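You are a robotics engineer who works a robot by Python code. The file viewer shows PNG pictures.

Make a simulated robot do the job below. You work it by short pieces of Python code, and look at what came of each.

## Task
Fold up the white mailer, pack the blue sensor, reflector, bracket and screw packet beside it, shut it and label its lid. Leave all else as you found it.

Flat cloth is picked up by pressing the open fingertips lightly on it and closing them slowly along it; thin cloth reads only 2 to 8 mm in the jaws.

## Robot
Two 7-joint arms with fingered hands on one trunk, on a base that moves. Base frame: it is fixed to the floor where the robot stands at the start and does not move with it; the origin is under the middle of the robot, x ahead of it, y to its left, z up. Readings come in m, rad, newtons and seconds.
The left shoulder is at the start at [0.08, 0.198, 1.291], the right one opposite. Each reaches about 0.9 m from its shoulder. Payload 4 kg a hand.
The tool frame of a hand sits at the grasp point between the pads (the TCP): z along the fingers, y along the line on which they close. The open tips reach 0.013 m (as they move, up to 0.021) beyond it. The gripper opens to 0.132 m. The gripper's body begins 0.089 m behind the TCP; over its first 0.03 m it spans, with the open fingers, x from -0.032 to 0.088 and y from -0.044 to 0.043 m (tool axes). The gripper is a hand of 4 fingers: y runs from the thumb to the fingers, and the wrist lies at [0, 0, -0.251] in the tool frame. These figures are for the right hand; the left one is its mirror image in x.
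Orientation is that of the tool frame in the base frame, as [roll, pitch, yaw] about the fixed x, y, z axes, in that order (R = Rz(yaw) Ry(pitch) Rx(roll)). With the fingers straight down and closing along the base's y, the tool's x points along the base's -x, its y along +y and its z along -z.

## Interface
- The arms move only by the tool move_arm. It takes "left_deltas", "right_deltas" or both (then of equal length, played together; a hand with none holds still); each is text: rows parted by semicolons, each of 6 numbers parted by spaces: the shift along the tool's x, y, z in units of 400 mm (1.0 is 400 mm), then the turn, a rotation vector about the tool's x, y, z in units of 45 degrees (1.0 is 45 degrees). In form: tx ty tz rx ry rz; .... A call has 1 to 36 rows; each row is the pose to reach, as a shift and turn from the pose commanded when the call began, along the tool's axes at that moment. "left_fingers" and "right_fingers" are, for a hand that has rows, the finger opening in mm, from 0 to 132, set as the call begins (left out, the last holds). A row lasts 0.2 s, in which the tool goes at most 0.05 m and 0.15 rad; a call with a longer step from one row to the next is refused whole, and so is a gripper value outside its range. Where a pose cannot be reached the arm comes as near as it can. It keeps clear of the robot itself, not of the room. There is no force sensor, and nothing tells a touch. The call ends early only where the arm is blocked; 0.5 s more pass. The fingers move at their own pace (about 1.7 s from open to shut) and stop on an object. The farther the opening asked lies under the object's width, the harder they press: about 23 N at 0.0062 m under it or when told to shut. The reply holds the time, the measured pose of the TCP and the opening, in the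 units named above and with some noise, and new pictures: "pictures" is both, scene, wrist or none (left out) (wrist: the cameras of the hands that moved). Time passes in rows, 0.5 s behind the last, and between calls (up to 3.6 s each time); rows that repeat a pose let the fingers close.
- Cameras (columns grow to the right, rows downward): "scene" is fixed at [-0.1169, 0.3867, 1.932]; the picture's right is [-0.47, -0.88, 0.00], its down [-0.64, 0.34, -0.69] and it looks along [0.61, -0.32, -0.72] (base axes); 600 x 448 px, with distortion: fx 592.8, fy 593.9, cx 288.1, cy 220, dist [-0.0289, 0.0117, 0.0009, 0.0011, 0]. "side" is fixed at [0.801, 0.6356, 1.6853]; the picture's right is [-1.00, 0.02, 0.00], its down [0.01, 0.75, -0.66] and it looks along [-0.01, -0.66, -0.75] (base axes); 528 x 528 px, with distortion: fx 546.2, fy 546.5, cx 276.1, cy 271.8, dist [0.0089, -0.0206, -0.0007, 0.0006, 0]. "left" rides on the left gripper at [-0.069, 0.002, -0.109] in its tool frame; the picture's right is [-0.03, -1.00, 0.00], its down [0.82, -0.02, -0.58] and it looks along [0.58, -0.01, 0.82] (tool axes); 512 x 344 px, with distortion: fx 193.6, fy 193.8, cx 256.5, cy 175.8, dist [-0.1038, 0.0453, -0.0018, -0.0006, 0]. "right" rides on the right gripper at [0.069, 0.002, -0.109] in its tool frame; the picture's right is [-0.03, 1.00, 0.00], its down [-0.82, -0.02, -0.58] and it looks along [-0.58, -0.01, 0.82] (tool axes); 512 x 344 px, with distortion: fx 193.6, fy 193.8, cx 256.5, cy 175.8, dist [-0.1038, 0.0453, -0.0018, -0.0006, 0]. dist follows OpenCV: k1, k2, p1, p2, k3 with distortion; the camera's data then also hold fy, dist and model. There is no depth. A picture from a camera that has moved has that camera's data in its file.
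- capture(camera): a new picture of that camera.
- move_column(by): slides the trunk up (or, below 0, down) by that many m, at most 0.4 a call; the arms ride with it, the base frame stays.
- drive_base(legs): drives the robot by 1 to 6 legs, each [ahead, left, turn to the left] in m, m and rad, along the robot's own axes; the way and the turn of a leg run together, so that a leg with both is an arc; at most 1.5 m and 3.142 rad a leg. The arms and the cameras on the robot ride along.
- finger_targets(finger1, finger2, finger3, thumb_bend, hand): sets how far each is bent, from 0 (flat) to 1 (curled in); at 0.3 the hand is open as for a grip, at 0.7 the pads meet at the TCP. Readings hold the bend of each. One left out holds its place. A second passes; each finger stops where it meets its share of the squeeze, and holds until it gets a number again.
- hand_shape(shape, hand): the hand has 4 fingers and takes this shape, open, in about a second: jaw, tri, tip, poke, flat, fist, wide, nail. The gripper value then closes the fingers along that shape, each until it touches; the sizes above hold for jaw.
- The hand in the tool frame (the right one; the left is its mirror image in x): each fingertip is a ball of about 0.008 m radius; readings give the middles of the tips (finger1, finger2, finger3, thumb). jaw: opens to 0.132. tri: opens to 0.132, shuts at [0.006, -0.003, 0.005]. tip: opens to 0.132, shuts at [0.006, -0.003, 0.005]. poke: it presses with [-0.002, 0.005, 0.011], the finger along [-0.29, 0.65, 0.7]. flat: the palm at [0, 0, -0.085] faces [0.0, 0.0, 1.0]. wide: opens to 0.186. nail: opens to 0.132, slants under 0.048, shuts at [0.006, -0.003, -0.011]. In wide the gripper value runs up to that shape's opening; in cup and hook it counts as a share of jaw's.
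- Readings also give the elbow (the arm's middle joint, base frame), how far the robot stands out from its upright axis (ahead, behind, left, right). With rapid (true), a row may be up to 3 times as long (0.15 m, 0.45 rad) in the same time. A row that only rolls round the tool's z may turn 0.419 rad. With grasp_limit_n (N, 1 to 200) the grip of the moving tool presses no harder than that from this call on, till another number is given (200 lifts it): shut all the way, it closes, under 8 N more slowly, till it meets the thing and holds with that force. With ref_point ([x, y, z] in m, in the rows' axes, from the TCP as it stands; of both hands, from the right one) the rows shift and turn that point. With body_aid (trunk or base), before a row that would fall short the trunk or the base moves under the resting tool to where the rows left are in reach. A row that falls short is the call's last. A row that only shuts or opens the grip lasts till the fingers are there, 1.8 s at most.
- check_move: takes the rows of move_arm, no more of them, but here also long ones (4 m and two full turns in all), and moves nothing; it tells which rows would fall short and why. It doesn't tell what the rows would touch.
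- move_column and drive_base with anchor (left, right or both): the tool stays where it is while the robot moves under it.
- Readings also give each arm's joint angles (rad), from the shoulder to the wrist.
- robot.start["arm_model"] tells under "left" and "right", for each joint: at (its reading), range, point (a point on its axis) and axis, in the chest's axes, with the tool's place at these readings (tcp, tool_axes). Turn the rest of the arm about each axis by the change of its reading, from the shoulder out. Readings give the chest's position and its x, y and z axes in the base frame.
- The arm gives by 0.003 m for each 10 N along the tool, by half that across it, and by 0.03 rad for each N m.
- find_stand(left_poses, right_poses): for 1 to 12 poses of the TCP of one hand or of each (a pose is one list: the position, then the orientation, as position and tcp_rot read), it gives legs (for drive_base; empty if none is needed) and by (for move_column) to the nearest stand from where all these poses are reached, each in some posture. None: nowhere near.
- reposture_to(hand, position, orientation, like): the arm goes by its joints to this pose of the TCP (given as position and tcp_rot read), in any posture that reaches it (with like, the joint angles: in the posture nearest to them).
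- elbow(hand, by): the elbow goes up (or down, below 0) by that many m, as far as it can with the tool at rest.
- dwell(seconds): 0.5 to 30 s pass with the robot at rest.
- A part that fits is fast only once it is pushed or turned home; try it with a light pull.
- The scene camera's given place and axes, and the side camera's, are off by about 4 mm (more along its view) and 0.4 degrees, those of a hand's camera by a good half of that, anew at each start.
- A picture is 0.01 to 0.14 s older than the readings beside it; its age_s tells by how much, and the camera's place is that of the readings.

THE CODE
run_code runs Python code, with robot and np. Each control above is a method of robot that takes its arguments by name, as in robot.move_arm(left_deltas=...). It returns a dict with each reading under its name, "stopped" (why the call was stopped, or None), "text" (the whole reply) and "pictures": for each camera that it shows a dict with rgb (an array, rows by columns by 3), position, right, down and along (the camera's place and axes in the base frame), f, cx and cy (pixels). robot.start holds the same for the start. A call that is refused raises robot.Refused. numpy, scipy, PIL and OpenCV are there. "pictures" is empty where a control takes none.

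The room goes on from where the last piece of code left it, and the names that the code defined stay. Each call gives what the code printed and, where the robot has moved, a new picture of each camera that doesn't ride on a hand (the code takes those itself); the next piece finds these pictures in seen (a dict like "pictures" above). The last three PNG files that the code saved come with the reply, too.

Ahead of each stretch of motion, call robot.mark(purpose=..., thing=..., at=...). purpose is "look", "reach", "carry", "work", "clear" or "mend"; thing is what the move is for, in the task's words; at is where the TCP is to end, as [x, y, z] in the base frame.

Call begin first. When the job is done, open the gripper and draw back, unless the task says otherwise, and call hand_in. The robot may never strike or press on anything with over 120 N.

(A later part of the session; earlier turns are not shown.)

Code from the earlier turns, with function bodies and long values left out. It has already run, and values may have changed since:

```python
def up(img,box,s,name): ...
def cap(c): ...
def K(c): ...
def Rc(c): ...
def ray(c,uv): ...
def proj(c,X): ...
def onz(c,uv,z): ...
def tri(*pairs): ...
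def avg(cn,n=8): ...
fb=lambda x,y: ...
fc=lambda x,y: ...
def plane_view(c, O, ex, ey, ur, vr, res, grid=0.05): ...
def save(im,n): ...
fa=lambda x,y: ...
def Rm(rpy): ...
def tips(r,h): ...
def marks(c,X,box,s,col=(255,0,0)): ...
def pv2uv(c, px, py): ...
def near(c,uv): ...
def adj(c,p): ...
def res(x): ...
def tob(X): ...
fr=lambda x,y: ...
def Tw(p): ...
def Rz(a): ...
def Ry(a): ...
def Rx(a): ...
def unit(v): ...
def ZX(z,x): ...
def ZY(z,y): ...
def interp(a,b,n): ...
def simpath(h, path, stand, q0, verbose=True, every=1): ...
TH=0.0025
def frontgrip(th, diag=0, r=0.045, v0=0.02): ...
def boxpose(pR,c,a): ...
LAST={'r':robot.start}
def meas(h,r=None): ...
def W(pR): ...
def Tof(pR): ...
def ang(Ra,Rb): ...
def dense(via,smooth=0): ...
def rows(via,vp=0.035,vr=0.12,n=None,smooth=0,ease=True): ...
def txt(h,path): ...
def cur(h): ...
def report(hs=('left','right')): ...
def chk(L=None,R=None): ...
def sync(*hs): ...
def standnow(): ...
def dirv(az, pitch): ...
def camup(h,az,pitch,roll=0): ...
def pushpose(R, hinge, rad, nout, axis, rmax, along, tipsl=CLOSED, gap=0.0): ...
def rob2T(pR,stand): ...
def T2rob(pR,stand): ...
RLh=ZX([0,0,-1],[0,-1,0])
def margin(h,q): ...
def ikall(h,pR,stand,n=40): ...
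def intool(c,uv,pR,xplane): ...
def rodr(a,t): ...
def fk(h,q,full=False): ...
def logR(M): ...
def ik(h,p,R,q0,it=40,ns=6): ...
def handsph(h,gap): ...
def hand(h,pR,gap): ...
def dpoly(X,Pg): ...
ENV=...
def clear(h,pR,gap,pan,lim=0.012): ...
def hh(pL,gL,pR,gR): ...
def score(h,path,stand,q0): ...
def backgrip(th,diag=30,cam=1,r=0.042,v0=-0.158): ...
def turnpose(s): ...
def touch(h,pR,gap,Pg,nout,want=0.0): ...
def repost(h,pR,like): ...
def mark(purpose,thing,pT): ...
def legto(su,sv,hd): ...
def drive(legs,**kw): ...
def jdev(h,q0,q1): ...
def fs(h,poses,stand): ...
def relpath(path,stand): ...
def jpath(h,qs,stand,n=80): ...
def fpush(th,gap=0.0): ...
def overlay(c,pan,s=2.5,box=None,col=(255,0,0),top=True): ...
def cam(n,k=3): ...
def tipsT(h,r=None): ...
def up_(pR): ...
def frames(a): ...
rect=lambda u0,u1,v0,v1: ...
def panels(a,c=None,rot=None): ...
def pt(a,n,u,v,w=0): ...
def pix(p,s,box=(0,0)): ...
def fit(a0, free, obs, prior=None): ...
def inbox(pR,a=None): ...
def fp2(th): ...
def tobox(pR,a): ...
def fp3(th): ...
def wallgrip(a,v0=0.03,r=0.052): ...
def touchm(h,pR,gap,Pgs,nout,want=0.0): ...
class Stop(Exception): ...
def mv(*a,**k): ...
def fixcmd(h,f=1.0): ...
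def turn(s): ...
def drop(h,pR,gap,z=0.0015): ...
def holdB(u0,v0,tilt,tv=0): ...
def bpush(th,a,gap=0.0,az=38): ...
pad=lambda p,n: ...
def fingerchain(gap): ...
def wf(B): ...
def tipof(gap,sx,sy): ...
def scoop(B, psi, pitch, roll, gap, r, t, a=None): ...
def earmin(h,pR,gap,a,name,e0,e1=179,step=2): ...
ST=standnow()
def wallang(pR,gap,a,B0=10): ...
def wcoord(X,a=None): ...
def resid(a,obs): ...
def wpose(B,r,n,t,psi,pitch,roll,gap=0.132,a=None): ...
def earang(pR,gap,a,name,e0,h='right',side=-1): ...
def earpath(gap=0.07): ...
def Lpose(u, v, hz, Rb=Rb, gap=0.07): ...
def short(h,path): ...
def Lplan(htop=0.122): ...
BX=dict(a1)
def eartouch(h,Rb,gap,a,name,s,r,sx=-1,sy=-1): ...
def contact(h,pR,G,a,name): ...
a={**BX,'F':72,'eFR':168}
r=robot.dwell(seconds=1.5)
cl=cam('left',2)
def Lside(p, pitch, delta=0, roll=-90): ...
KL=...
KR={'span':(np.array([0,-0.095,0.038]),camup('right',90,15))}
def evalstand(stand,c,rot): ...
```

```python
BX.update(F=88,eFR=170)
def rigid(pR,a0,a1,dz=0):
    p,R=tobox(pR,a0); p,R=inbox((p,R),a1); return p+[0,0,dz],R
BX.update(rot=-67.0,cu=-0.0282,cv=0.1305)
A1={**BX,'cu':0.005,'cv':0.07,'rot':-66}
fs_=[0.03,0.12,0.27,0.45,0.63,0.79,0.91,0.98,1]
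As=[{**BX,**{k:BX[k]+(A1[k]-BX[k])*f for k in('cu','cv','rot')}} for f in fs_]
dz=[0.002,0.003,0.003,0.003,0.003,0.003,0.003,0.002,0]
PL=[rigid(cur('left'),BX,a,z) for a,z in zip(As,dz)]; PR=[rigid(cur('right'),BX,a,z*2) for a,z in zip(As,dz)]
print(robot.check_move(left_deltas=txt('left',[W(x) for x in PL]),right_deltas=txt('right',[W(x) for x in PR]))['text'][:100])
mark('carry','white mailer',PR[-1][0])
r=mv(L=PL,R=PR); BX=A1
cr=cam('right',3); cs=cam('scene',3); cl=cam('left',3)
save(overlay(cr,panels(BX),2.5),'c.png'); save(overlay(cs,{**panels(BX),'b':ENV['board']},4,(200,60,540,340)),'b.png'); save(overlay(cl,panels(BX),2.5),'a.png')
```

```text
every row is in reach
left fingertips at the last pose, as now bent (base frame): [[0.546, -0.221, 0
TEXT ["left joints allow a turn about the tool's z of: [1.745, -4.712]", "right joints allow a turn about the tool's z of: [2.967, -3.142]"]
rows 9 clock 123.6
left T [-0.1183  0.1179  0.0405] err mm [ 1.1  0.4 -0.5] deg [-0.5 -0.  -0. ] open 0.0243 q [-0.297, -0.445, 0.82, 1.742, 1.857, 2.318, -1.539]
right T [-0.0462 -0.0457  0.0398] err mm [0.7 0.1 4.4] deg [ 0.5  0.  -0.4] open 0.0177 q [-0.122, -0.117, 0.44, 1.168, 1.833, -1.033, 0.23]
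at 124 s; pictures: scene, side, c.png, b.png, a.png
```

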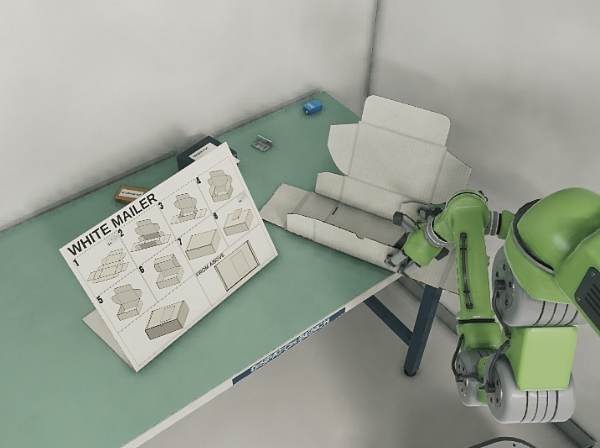

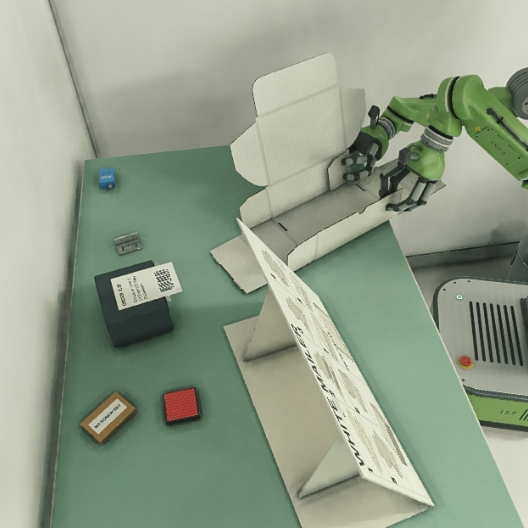

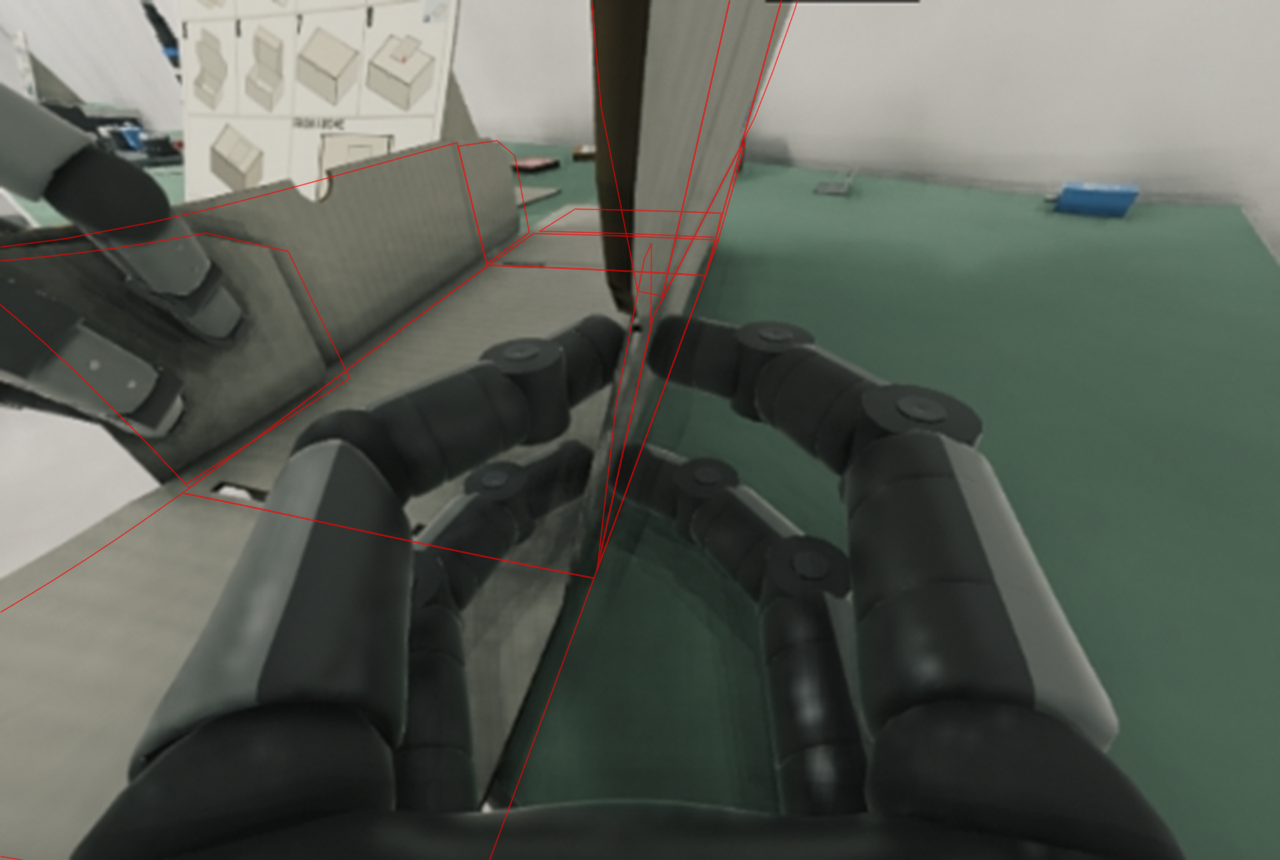

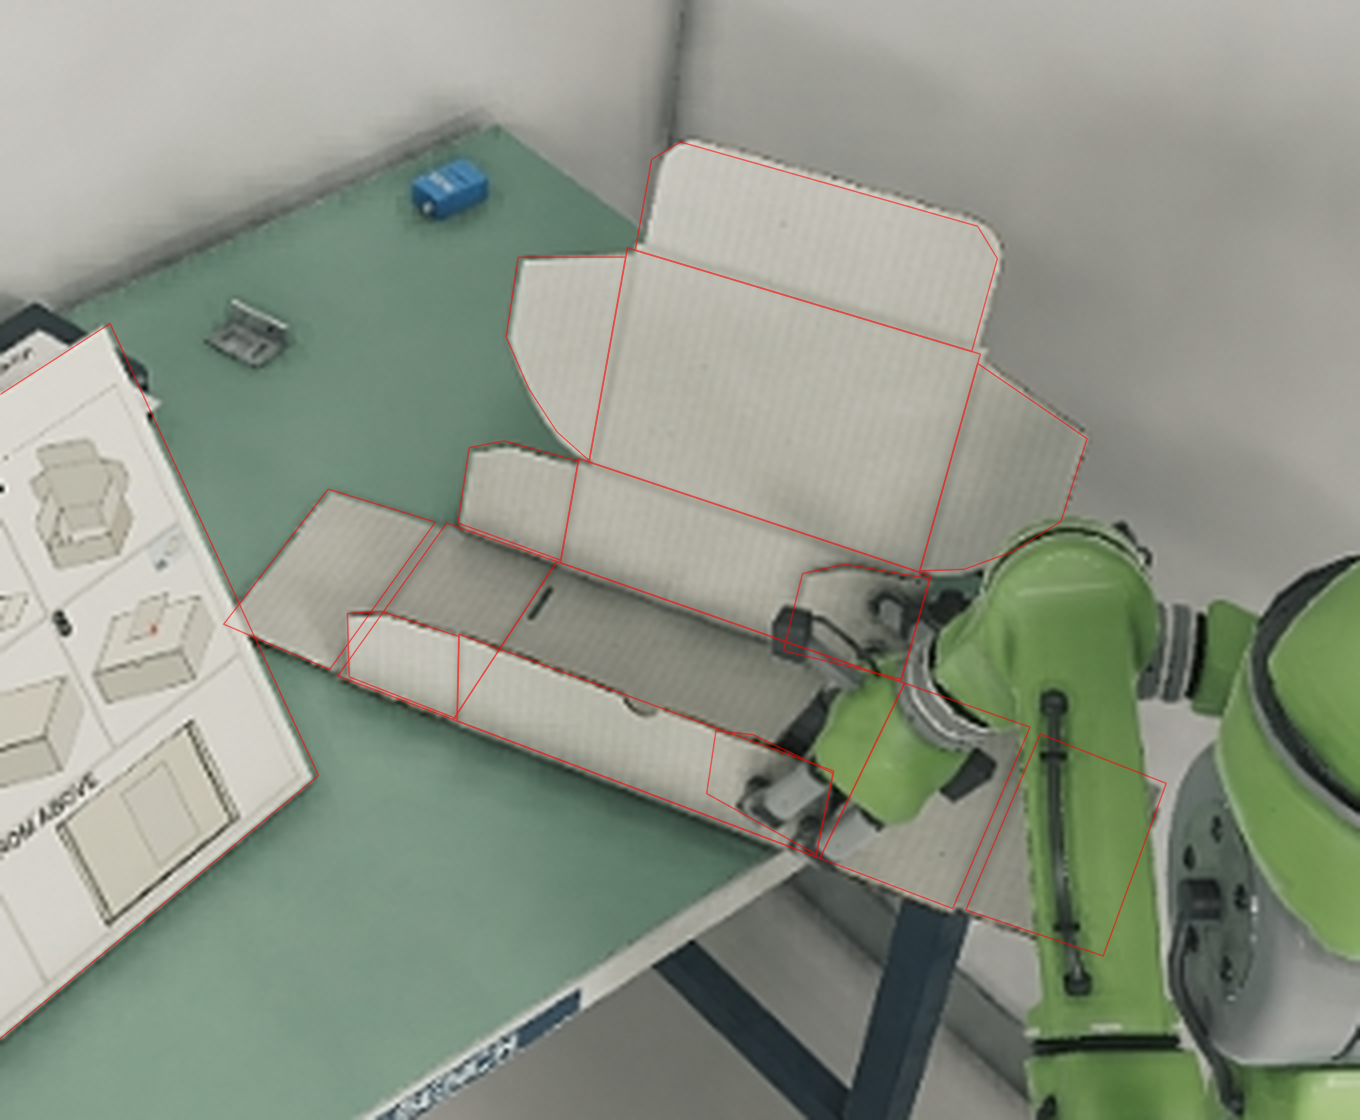

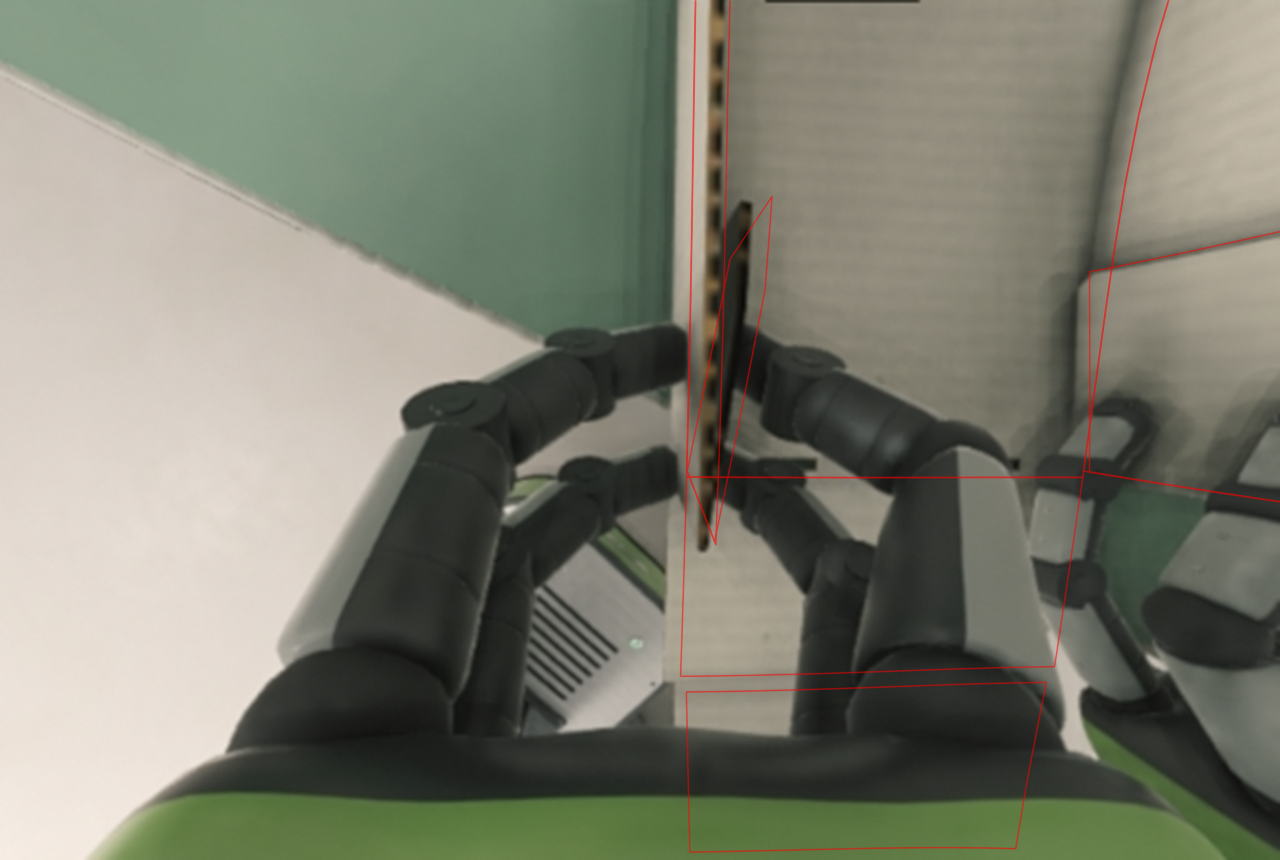

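```python
b1=(200,60)
obs=[(cs,pix((629,250),4,b1),'lid',(0.304,0.108)),(cs,pix((983,352),4,b1),'lid',(0.304,-0.108)),(cs,pix((328,490),4,b1),'iL',(0.071,0.282)),(cs,pix((540,603),4,b1),'base',(0.0405,0.112)),(cs,pix((460,527),4,b1),'eBL',(0.0805,0.189)),
(cl,pix((704,548),2.5),'F',(-0.156,-0.115)),(cl,pix((718,20),2.5),'F',(-0.156,0.1),(-0.156,-0.1)),(cl,pix((680,20),2.5),'base',(-0.0775,0.1),(-0.0775,-0.1)),(cl,pix((1130,20),2.5),'base',(0.0775,0.1),(0.0775,-0.1)),(cl,pix((1095,260),2.5),'base',(0.0775,0.1),(0.0775,-0.1)),
(cr,pix((168,484),2.5),'base',(-0.0775,-0.1175)),(cr,pix((524,265),2.5),'base',(-0.0405,0.112)),(cr,pix((572,585),2.5),'base',(0.0775,-0.1175))]
a1=fit(BX,['cu','cv','rot','F','B'],obs); print(resid(a1,obs)); BX=dict(a1)
print(np.round([tobox((x,np.eye(3)),BX)[0] for x in tipsT('left')],3)); print(np.round([tobox((x,np.eye(3)),BX)[0] for x in tipsT('right')],3))
pb,Rb=tobox(cur('left'),BX); print(np.round(pb,3),np.round(Rb,2))
pRr=Tof(meas('right')); G=0.106
def Lc(u,v,hz,R): return inbox((np.array([u,v,hz]),R))
Rh=Ry(5)@Rx(22)@RLh
hold=Lc(-0.058,0.03,0.02,Rh); hold=drop('left',hold,G,0.0012)
via=[cur('left'),Lc(pb[0]+0.018,pb[1],pb[2],Rb),Lc(-0.058,pb[1]+0.004,pb[2],Rb)]
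P16=rows(via,n=5,ease=False)+rows([via[-1],Lc(-0.058,-0.06,0.042,Rb),Lc(-0.058,0.018,0.036,Rh),(hold[0]+[0,0,0.008],Rh@np.eye(3) if 0 else hold[1]),(hold[0]-[0,0,0.008],hold[1])],vp=0.022,smooth=4)
for i,pR in enumerate(P16): g=min(G,0.016+0.0155*(i+2)); print(i,np.round(tobox(pR,BX)[0],3),hh(pR,g,pRr,0.005),clear('left',pR,g,{k:v for k,v in panels({**BX,'F':78}).items() if k!='eFR'},0.008))
print(np.round([tobox((hold[0]+hold[1]@tipof(G,sx,sy),np.eye(3)),BX)[0] for sx in(1,-1) for sy in (1,-1)],3)); print(short('left',P16))
```

```text
{'cu': (0.0018, 0.0006), 'cv': (0.075, 0.0007), 'rot': (-66.4405, 0.2575), 'F': (91.0886, 0.8912), 'B': (75.2158, 0.9972)} rms 0.69 max 1.98
[('lid', (0.304, 0.108), np.float64(1.7)), ('lid', (0.304, -0.108), np.float64(2.3)), ('iL', (0.071, 0.282), np.float64(1.9)), ('base', (0.0405, 0.112), np.float64(1.6)), ('eBL', (0.0805, 0.189), np.float64(2.1)), ('F', (-0.156, -0.115), np.float64(0.5)), ('F', (-0.156, 0.1), np.float64(0.2)), ('base', (-0.0775, 0.1), np.float64(0.6)), ('base', (0.0775, 0.1), np.float64(2.9)), ('base', (0.0775, 0.1), np.float64(0.2)), ('base', (-0.0775, -0.1175), np.float64(2.2)), ('base', (-0.0405, 0.112), np.float64(3.0)), ('base', (0.0775, -0.1175), np.float64(2.2))]
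[[-0.083 -0.077  0.049]
 [-0.082 -0.109  0.034]
 [-0.068 -0.107  0.028]
 [-0.063 -0.075  0.046]]
[[ 0.101 -0.088  0.058]
 [ 0.089 -0.092  0.022]
 [ 0.073 -0.095  0.022]
 [ 0.083 -0.093  0.059]]
[-0.087 -0.094  0.041] [[-0.   -1.    0.  ]
 [-0.88  0.    0.47]
 [-0.47  0.   -0.88]]
0 [-0.081 -0.094  0.041] fing-fing 84 []
1 [-0.075 -0.094  0.041] fing-fing 76 []
2 [-0.069 -0.094  0.041] fing-fing 66 []
3 [-0.064 -0.092  0.041] fing-fing 56 []
4 [-0.058 -0.09   0.041] fing-fing 46 []
5 [-0.058 -0.08   0.041] fing-fing 48 ['F/fing 7']
6 [-0.058 -0.059  0.041] fing-fing 54 ['F/fing 6']
7 [-0.058 -0.039  0.04 ] fing-tip 61 ['F/fing 5']
8 [-0.058 -0.018  0.039] fing-tip 69 ['F/fing 5']
9 [-0.058  0.002  0.037] fing-tip 79 ['F/fing 4']
10 [-0.058  0.022  0.032] fing-tip 91 ['base/tip 7', 'F/fing 1']
11 [-0.058  0.03   0.024] fing-tip 96 ['base/tip -2', 'F/fing -4', 'table/tip 2']
12 [-0.058  0.03   0.018] fing-tip 96 ['base/tip -8', 'F/fing -7', 'table/tip -4']
[[-0.12   0.015  0.02 ]
 [ 0.002  0.015  0.009]
 [-0.119  0.049  0.033]
 [ 0.003  0.049  0.023]]
every row is in reach
at 124 s; pictures: scene, side
```

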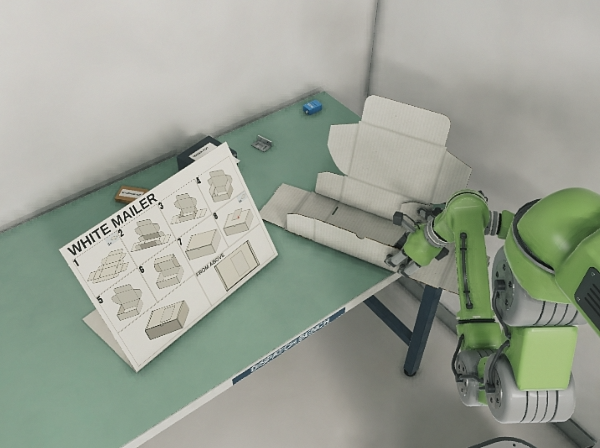

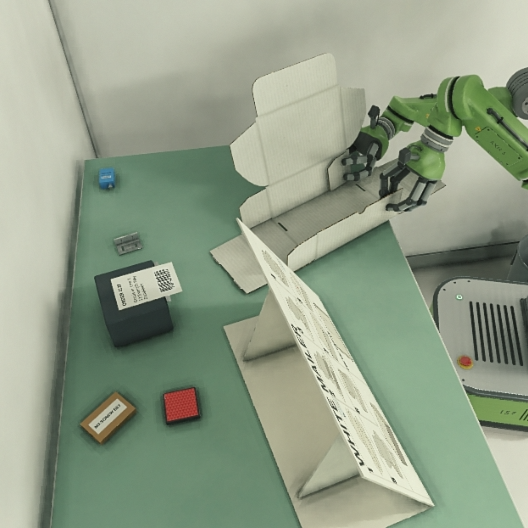

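```python
Rh=Ry(4)@Rx(1)@RLh
hold=drop('left',Lc(-0.071,0.025,0.02,Rh),G,0.0005)
P16=rows(via,n=5,ease=False)+rows([via[-1],Lc(-0.058,-0.062,0.042,Rb),Lc(-0.066,0.0,0.04,Ry(3)@Rx(10)@RLh),(hold[0]+[0,0,0.012],hold[1]),(hold[0]-[0,0,0.008],hold[1])],vp=0.022,vr=0.11,smooth=4)
for i,pR in enumerate(P16): g=min(G,0.016+0.0155*(i+2)); print(i,np.round(tobox(pR,BX)[0],3),hh(pR,g,pRr,0.005),clear('left',pR,g,{k:v for k,v in panels({**BX,'F':78}).items() if k!='eFR'},0.008))
s_=short('left',P16); print(s_)
if s_.startswith('every'):
    mark('reach','base of the white mailer',P16[-1][0])
    r=mv(L=P16,lf=106); report(['right']); print(np.round([tobox((x,np.eye(3)),BX)[0] for x in tipsT('left')],3))
    a={**BX,'F':76,'eFR':89}
    cr=cam('right',3); cs=cam('scene',3); cd=cam('side',3)
    save(overlay(cr,panels(a),2.5),'c.png'); save(overlay(cs,panels(a),4,(230,70,530,330)),'b.png'); save(overlay(cd,panels(a),3.5,(190,30,490,330)),'a.png')
```

```text
0 [-0.081 -0.094  0.041] fing-fing 84 []
1 [-0.075 -0.094  0.041] fing-fing 76 []
2 [-0.069 -0.094  0.041] fing-fing 66 []
3 [-0.064 -0.092  0.041] fing-fing 56 []
4 [-0.058 -0.09   0.041] fing-fing 46 []
5 [-0.058 -0.079  0.041] fing-fing 48 ['F/fing 7']
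6 [-0.059 -0.057  0.042] fing-fing 55 ['F/fing 7']
7 [-0.061 -0.036  0.041] fing-tip 65 []
8 [-0.064 -0.015  0.04 ] fing-tip 77 []
9 [-0.067  0.005  0.038] fing-tip 93 []
10 [-0.07   0.022  0.029] fing-tip 108 []
11 [-0.071  0.025  0.017] fing-tip 113 ['base/tip -2', 'table/tip 2']
12 [-0.071  0.025  0.01 ] fing-tip 113 ['base/tip -9', 'F/fing 5', 'table/tip -5']
every row is in reach
TEXT ["left joints allow a turn about the tool's z of: [1.222, -5.236]"]
rows 13 clock 126.6
left T [-0.0005  0.1501  0.0171] err mm [3.1 0.1 7. ] deg [-1.1 -0.3 -0.2] open 0.1066 q [0.106, 0.164, 0.777, 0.991, 2.073, 2.543, -1.955]
right T [-0.0444 -0.0478  0.0386] err mm [ 2.4 -2.   3.2] deg [ 0.1 -0.1 -0.3] open 0.0176 q [-0.12, -0.113, 0.44, 1.166, 1.826, -1.033, 0.23]
[[-0.13   0.045  0.015]
 [-0.132  0.011  0.015]
 [-0.009  0.01   0.009]
 [-0.009  0.046  0.009]]
at 127 s; pictures: scene, side, c.png, b.png, a.png
```

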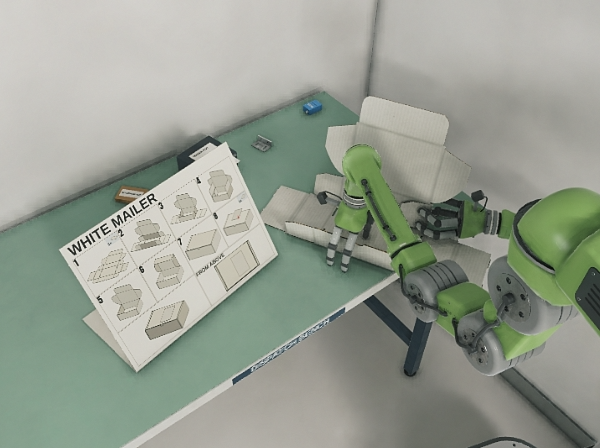

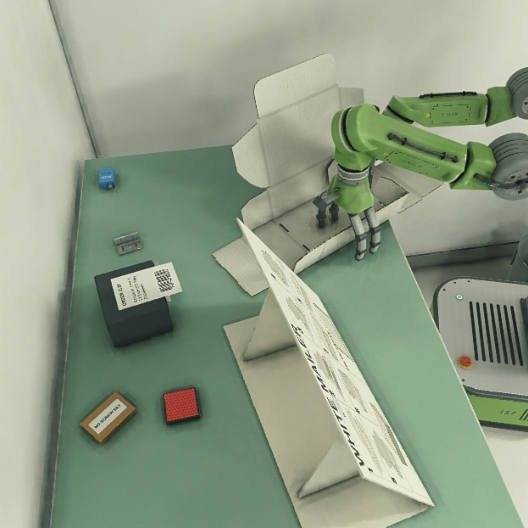

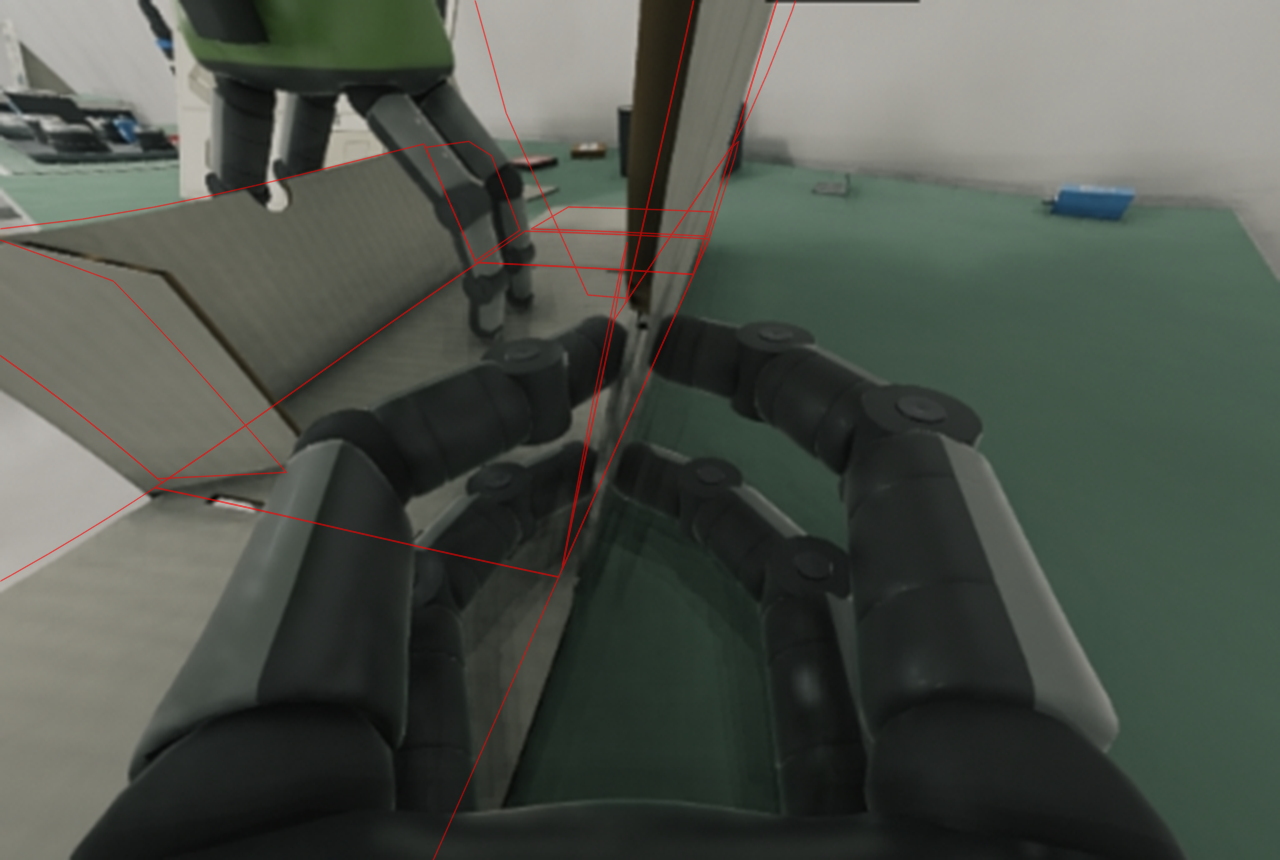

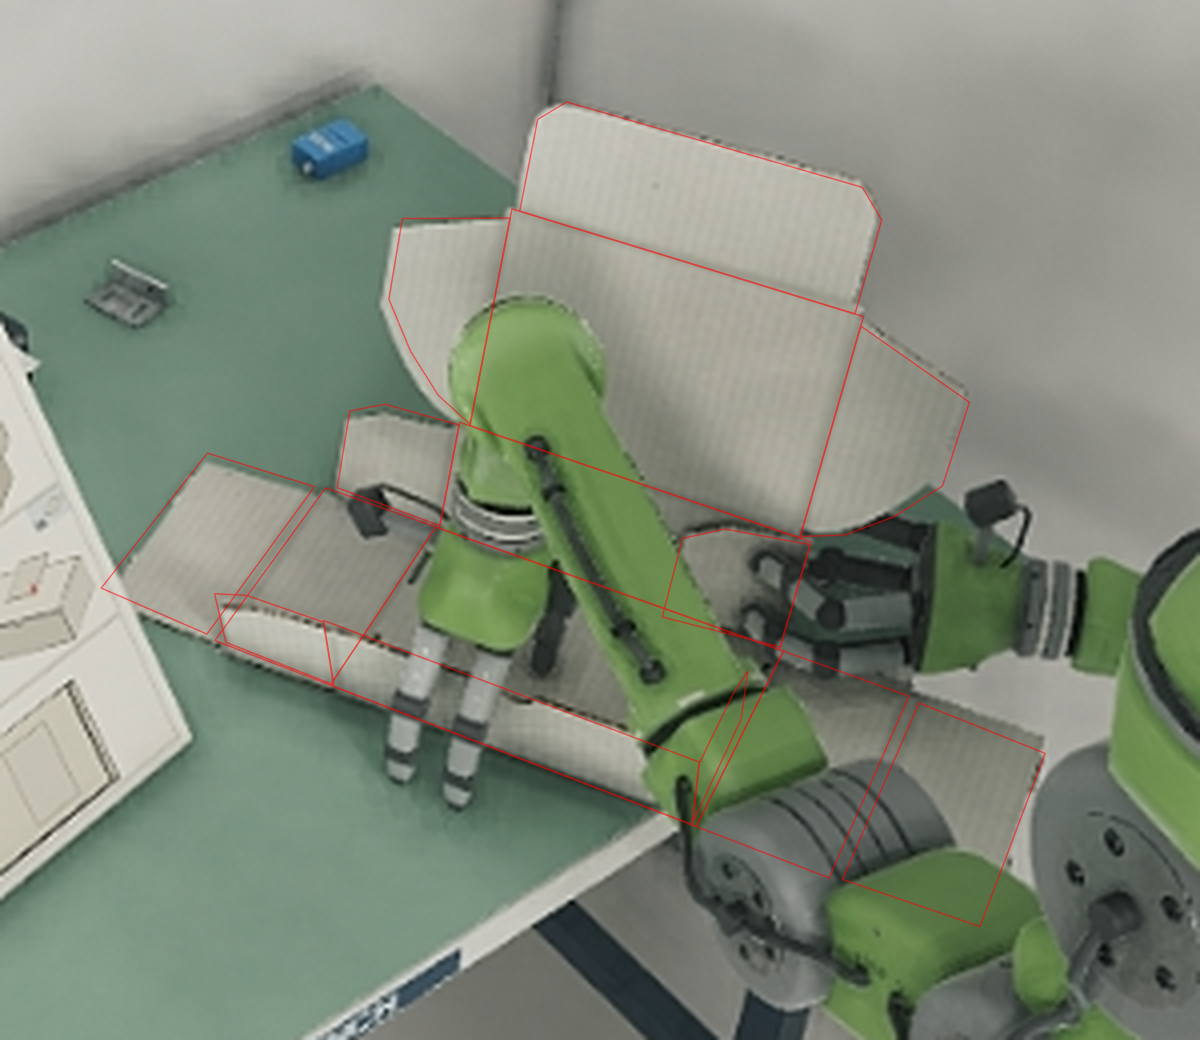

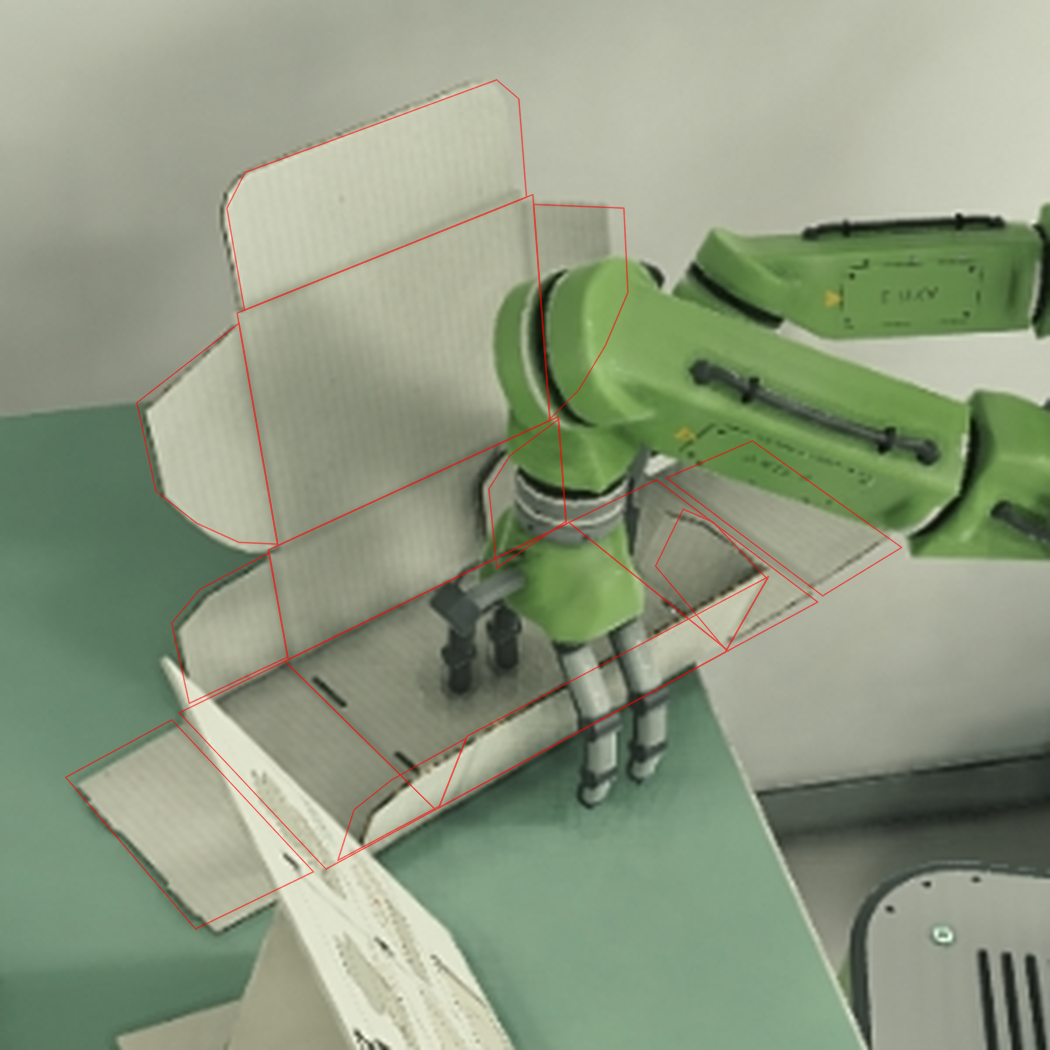

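```python
b1=(230,70); bd=(190,30)
obs=[(cs,pix((507,212),4,b1),'lid',(0.304,0.108)),(cs,pix((862,314),4,b1),'lid',(0.304,-0.108)),(cs,pix((204,460),4,b1),'iL',(0.071,0.282)),(cs,pix((1045,742),4,b1),'iR',(0.071,-0.282)),
(cd,pix((330,692),3.5,bd),'base',(0.0405,0.112)),(cd,pix((73,785),3.5,bd),'iL',(0.071,0.282)),(cd,pix((213,932),3.5,bd),'iL',(-0.071,0.282)),(cd,pix((767,575),3.5,bd),'F',(-0.156,-0.115)),(cd,pix((465,742),3.5,bd),'F',(-0.156,0.115)),(cd,pix((367,820),3.5,bd),'eFL',(-0.138,0.189)),
(cr,pix((152,494),2.5),'base',(-0.0775,-0.1175)),(cr,pix((236,503),2.5),'base',(-0.0405,-0.112)),(cr,pix((575,590),2.5),'base',(0.0775,-0.1175)),(cr,pix((163,272),2.5),'eFR',(-0.138,-0.189)),(cr,pix((60,249),2.5),'eFR',(-0.154,-0.115),(-0.151,-0.166)),(cr,pix((100,221),2.5),'F',(-0.156,0.1),(-0.156,-0.1))]
a1=fit({**BX,'F':74,'eFR':97},['cu','cv','rot','F','B','eFR','eFL'],obs); print(resid(a1,obs)); BX=dict(a1)
print([wcoord(x).tolist() for x in tipsT('right')])
def spanpose(B,t,psi,pitch,gap,hz,want=0.0):
    a={**BX,'B':B}; R=camup('right',90+psi,pitch,0); O,er,en,et=wf(B)
    p=O+er*hz/er[2]+et*t-en*0.0093-R@tipof(gap,1,1); p,R=inbox((p,R)); n=Rz(BX['rot'])@np.array([1.,0,0]); Pg=panels(a)['B']; p=p+n*0.02
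    for i in range(40):
        X,r,k=hand('right',(p,R),gap); sel=((X-p)@R[:,1]>0)&(k<=2); d=(dpoly(X[sel],Pg)-r[sel]-TH/2).min()-want
        if abs(d)<1e-4: break
        p=p-n*d
    return p,R
gk=[min(0.186,0.022+0.0156*k) for k in range(1,13)]
P17=[spanpose(np.interp(k,[0,4,11],[77,79,84]),np.interp(k,[0,11],[-0.026,-0.021]),np.interp(k,[0,3],[15,18]),np.interp(k,[2,11],[4,17]),g,np.interp(k,[0,11],[0.057,0.054])) for k,g in enumerate(gk)]
P18=rows([P17[-1]]+[spanpose(B,-0.021,ps,pit,0.186,0.053) for B,ps,pit in((87,14,19),(89,10,20),(89,5,20),(89,0,20))],vp=0.012,vr=0.07)
pL=Tof(meas('left'))
for i,(pR,g) in enumerate(zip(P17+P18,gk+[0.186]*30)):
    B=np.interp(i,[0,4,11,13],[77,79,84,89]); print(i,np.round(tobox(pR,BX)[0],3),clear('right',pR,g,panels({**BX,'B':B,'eBR':95}),0.008),hh(pL,0.106,pR,g))
qR=np.array(LAST['r']['right_joint angles']); simpath('right',P17+P18,ST,qR,every=5); print(short('right',P17+P18))
```

```text
{'cu': (-0.0, 0.0006), 'cv': (0.0739, 0.0008), 'rot': (-65.0403, 0.203), 'F': (76.9534, 0.7391), 'B': (75.8359, 1.0059), 'eFR': (97.0545, 1.427), 'eFL': (-4.439, 1.8525)} rms 0.87 max 2.40
[('lid', (0.304, 0.108), np.float64(0.4)), ('lid', (0.304, -0.108), np.float64(0.2)), ('iL', (0.071, 0.282), np.float64(1.0)), ('iR', (0.071, -0.282), np.float64(2.5)), ('base', (0.0405, 0.112), np.float64(0.3)), ('iL', (0.071, 0.282), np.float64(1.4)), ('iL', (-0.071, 0.282), np.float64(3.1)), ('F', (-0.156, -0.115), np.float64(3.6)), ('F', (-0.156, 0.115), np.float64(7.1)), ('eFL', (-0.138, 0.189), np.float64(2.5)), ('base', (-0.0775, -0.1175), np.float64(1.0)), ('base', (-0.0405, -0.112), np.float64(3.2)), ('base', (0.0775, -0.1175), np.float64(3.3)), ('eFR', (-0.138, -0.189), np.float64(0.8)), ('eFR', (-0.154, -0.115), np.float64(3.0)), ('F', (-0.156, 0.1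), np.float64(1.1))]
[[0.0608, -0.0092, -0.0275], [0.0237, -0.0078, -0.0235], [0.0187, 0.0079, -0.0216], [0.0562, 0.0079, -0.0231]]
0 [ 0.075 -0.102  0.037] ['B/tip 0', 'eBR/dist -8'] fing-tip 110
1 [ 0.068 -0.105  0.037] ['B/tip 0', 'eBR/tip -9'] fing-tip 109
2 [ 0.06  -0.108  0.037] ['B/tip 0', 'eBR/tip -3'] fing-tip 111
3 [ 0.052 -0.112  0.037] ['B/tip 0', 'eBR/tip 7'] fing-tip 115
4 [ 0.044 -0.116  0.037] ['B/tip 0'] fing-tip 120
5 [ 0.036 -0.119  0.037] ['B/tip 0', 'eBR/fing 7'] fing-tip 126
6 [ 0.028 -0.122  0.037] ['B/tip 0', 'eBR/fing 5'] fing-tip 128
7 [ 0.019 -0.122  0.036] ['B/tip 0', 'eBR/fing 3'] fing-tip 128
8 [ 0.01  -0.121  0.035] ['B/tip 0', 'eBR/fing 1'] fing-tip 128
9 [ 0.001 -0.119  0.034] ['B/fing 0', 'eBR/fing 0'] fing-tip 129
10 [-0.003 -0.118  0.033] ['B/fing 0', 'eBR/fing 0'] fing-tip 129
11 [-0.004 -0.119  0.032] ['B/fing 0', 'eBR/fing 0'] fing-tip 129
12 [-0.005 -0.117  0.032] ['B/fing 1', 'eBR/fing 1'] fing-tip 129
13 [-0.006 -0.112  0.032] ['B/fing 2', 'eBR/fing 2'] fing-tip 128
14 [-0.006 -0.106  0.032] ['B/fing 0', 'eBR/fing 0'] fing-tip 127
15 [-0.005 -0.1    0.032] ['F/dist 5', 'B/fing 0', 'eFR/dist 5', 'eBR/fing 0'] fing-tip 116
16 [-0.003 -0.094  0.032] ['F/dist -1', 'B/fing 0', 'eFR/dist -1', 'eBR/fing 0'] fing-tip 104
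17 [-0.002 -0.091  0.032] ['F/dist -4', 'B/fing 0', 'eFR/dist -4', 'eBR/fing 0'] fing-tip 97
18 [-0.001 -0.089  0.032] ['F/fing -6', 'B/fing 0', 'eFR/fing -6', 'eBR/fing 0'] fing-tip 94
0 [-0.061 -0.038  0.037] e0.0000 [-0.12 -0.13  0.43  1.18  1.84 -1.08  0.23] elb [-0.55 -0.13  0.12] wr [-0.25 -0.2   0.05]
5 [-0.092 -0.009  0.037] e0.0000 [-0.17 -0.25  0.49  1.3   1.71 -1.1   0.37] elb [-0.57 -0.12  0.12] wr [-0.27 -0.18  0.07]
10 [-0.108  0.027  0.033] e0.0000 [-0.28 -0.34  0.55  1.41  1.44 -1.02  0.59] elb [-0.59 -0.12  0.12] wr [-0.29 -0.14  0.1 ]
15 [-0.093  0.036  0.032] e0.0000 [-0.44 -0.39  0.6   1.47  0.97 -0.75  0.93] elb [-0.6  -0.11  0.12] wr [-0.29 -0.09  0.12]
18 [-0.081  0.038  0.032] e0.0000 [-0.52 -0.39  0.61  1.45  0.68 -0.61  1.17] elb [-0.6  -0.11  0.12] wr [-0.3  -0.06  0.12]
every row is in reach
at 127 s; pictures: scene, side
```

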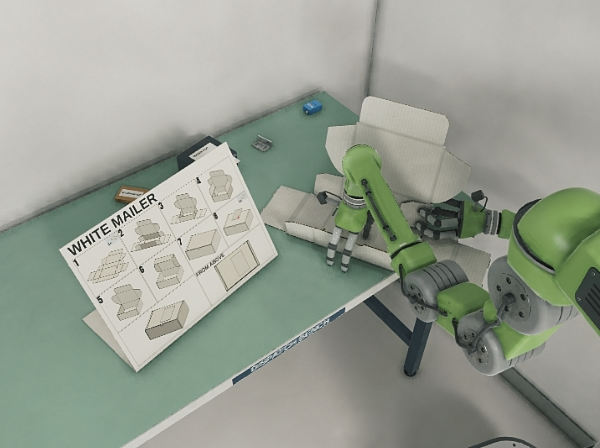

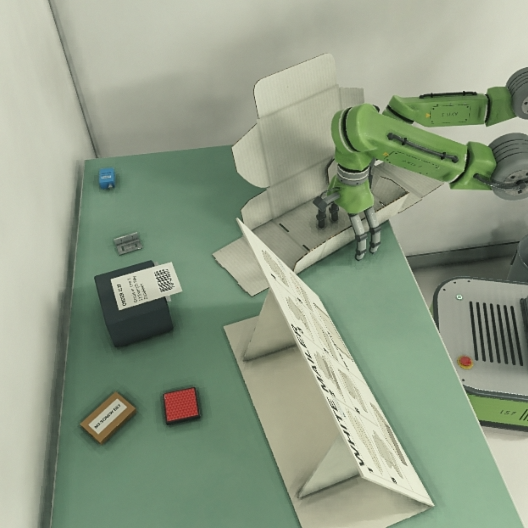

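```python
mark('work','front and back walls of the white mailer',P18[-1][0])
r=mv(R=P17+P18[:2],rf=186); report(['left']); print(r['right_fingertips'])
a={**BX,'B':87,'eBR':96}; print(np.round([tobox((x,np.eye(3)),BX)[0] for x in tipsT('right')],3))
cr=cam('right',3); cs=cam('scene',3)
save(overlay(cr,panels(a),2.5),'c.png'); save(overlay(cs,panels(a),4,(230,70,530,330)),'b.png')
```

```text
TEXT ["right joints allow a turn about the tool's z of: [2.793, -3.84]"]
rows 14 clock 129.8
right T [-0.1038  0.0305  0.0325] err mm [ 0.1 -1.5  0.9] deg [ 0.1 -0.4 -0.5] open 0.1856 q [-0.353, -0.431, 0.677, 1.412, 1.218, -0.901, 0.742]
left T [-0.0007  0.1503  0.0162] err mm [2.9 0.2 6.1] deg [-1.3 -0.5 -0.3] open 0.1063 q [0.11, 0.164, 0.771, 0.995, 2.08, 2.536, -1.951]
[[0.0179, 0.1035, -0.0127], [-0.0185, 0.1034, -0.0125], [-0.0176, -0.101, -0.0122], [0.0193, -0.1011, -0.0137]]
[[ 0.098 -0.096  0.054]
 [ 0.1   -0.107  0.019]
 [-0.099 -0.152  0.02 ]
 [-0.102 -0.141  0.055]]
at 130 s; pictures: scene, side, c.png, b.png
```

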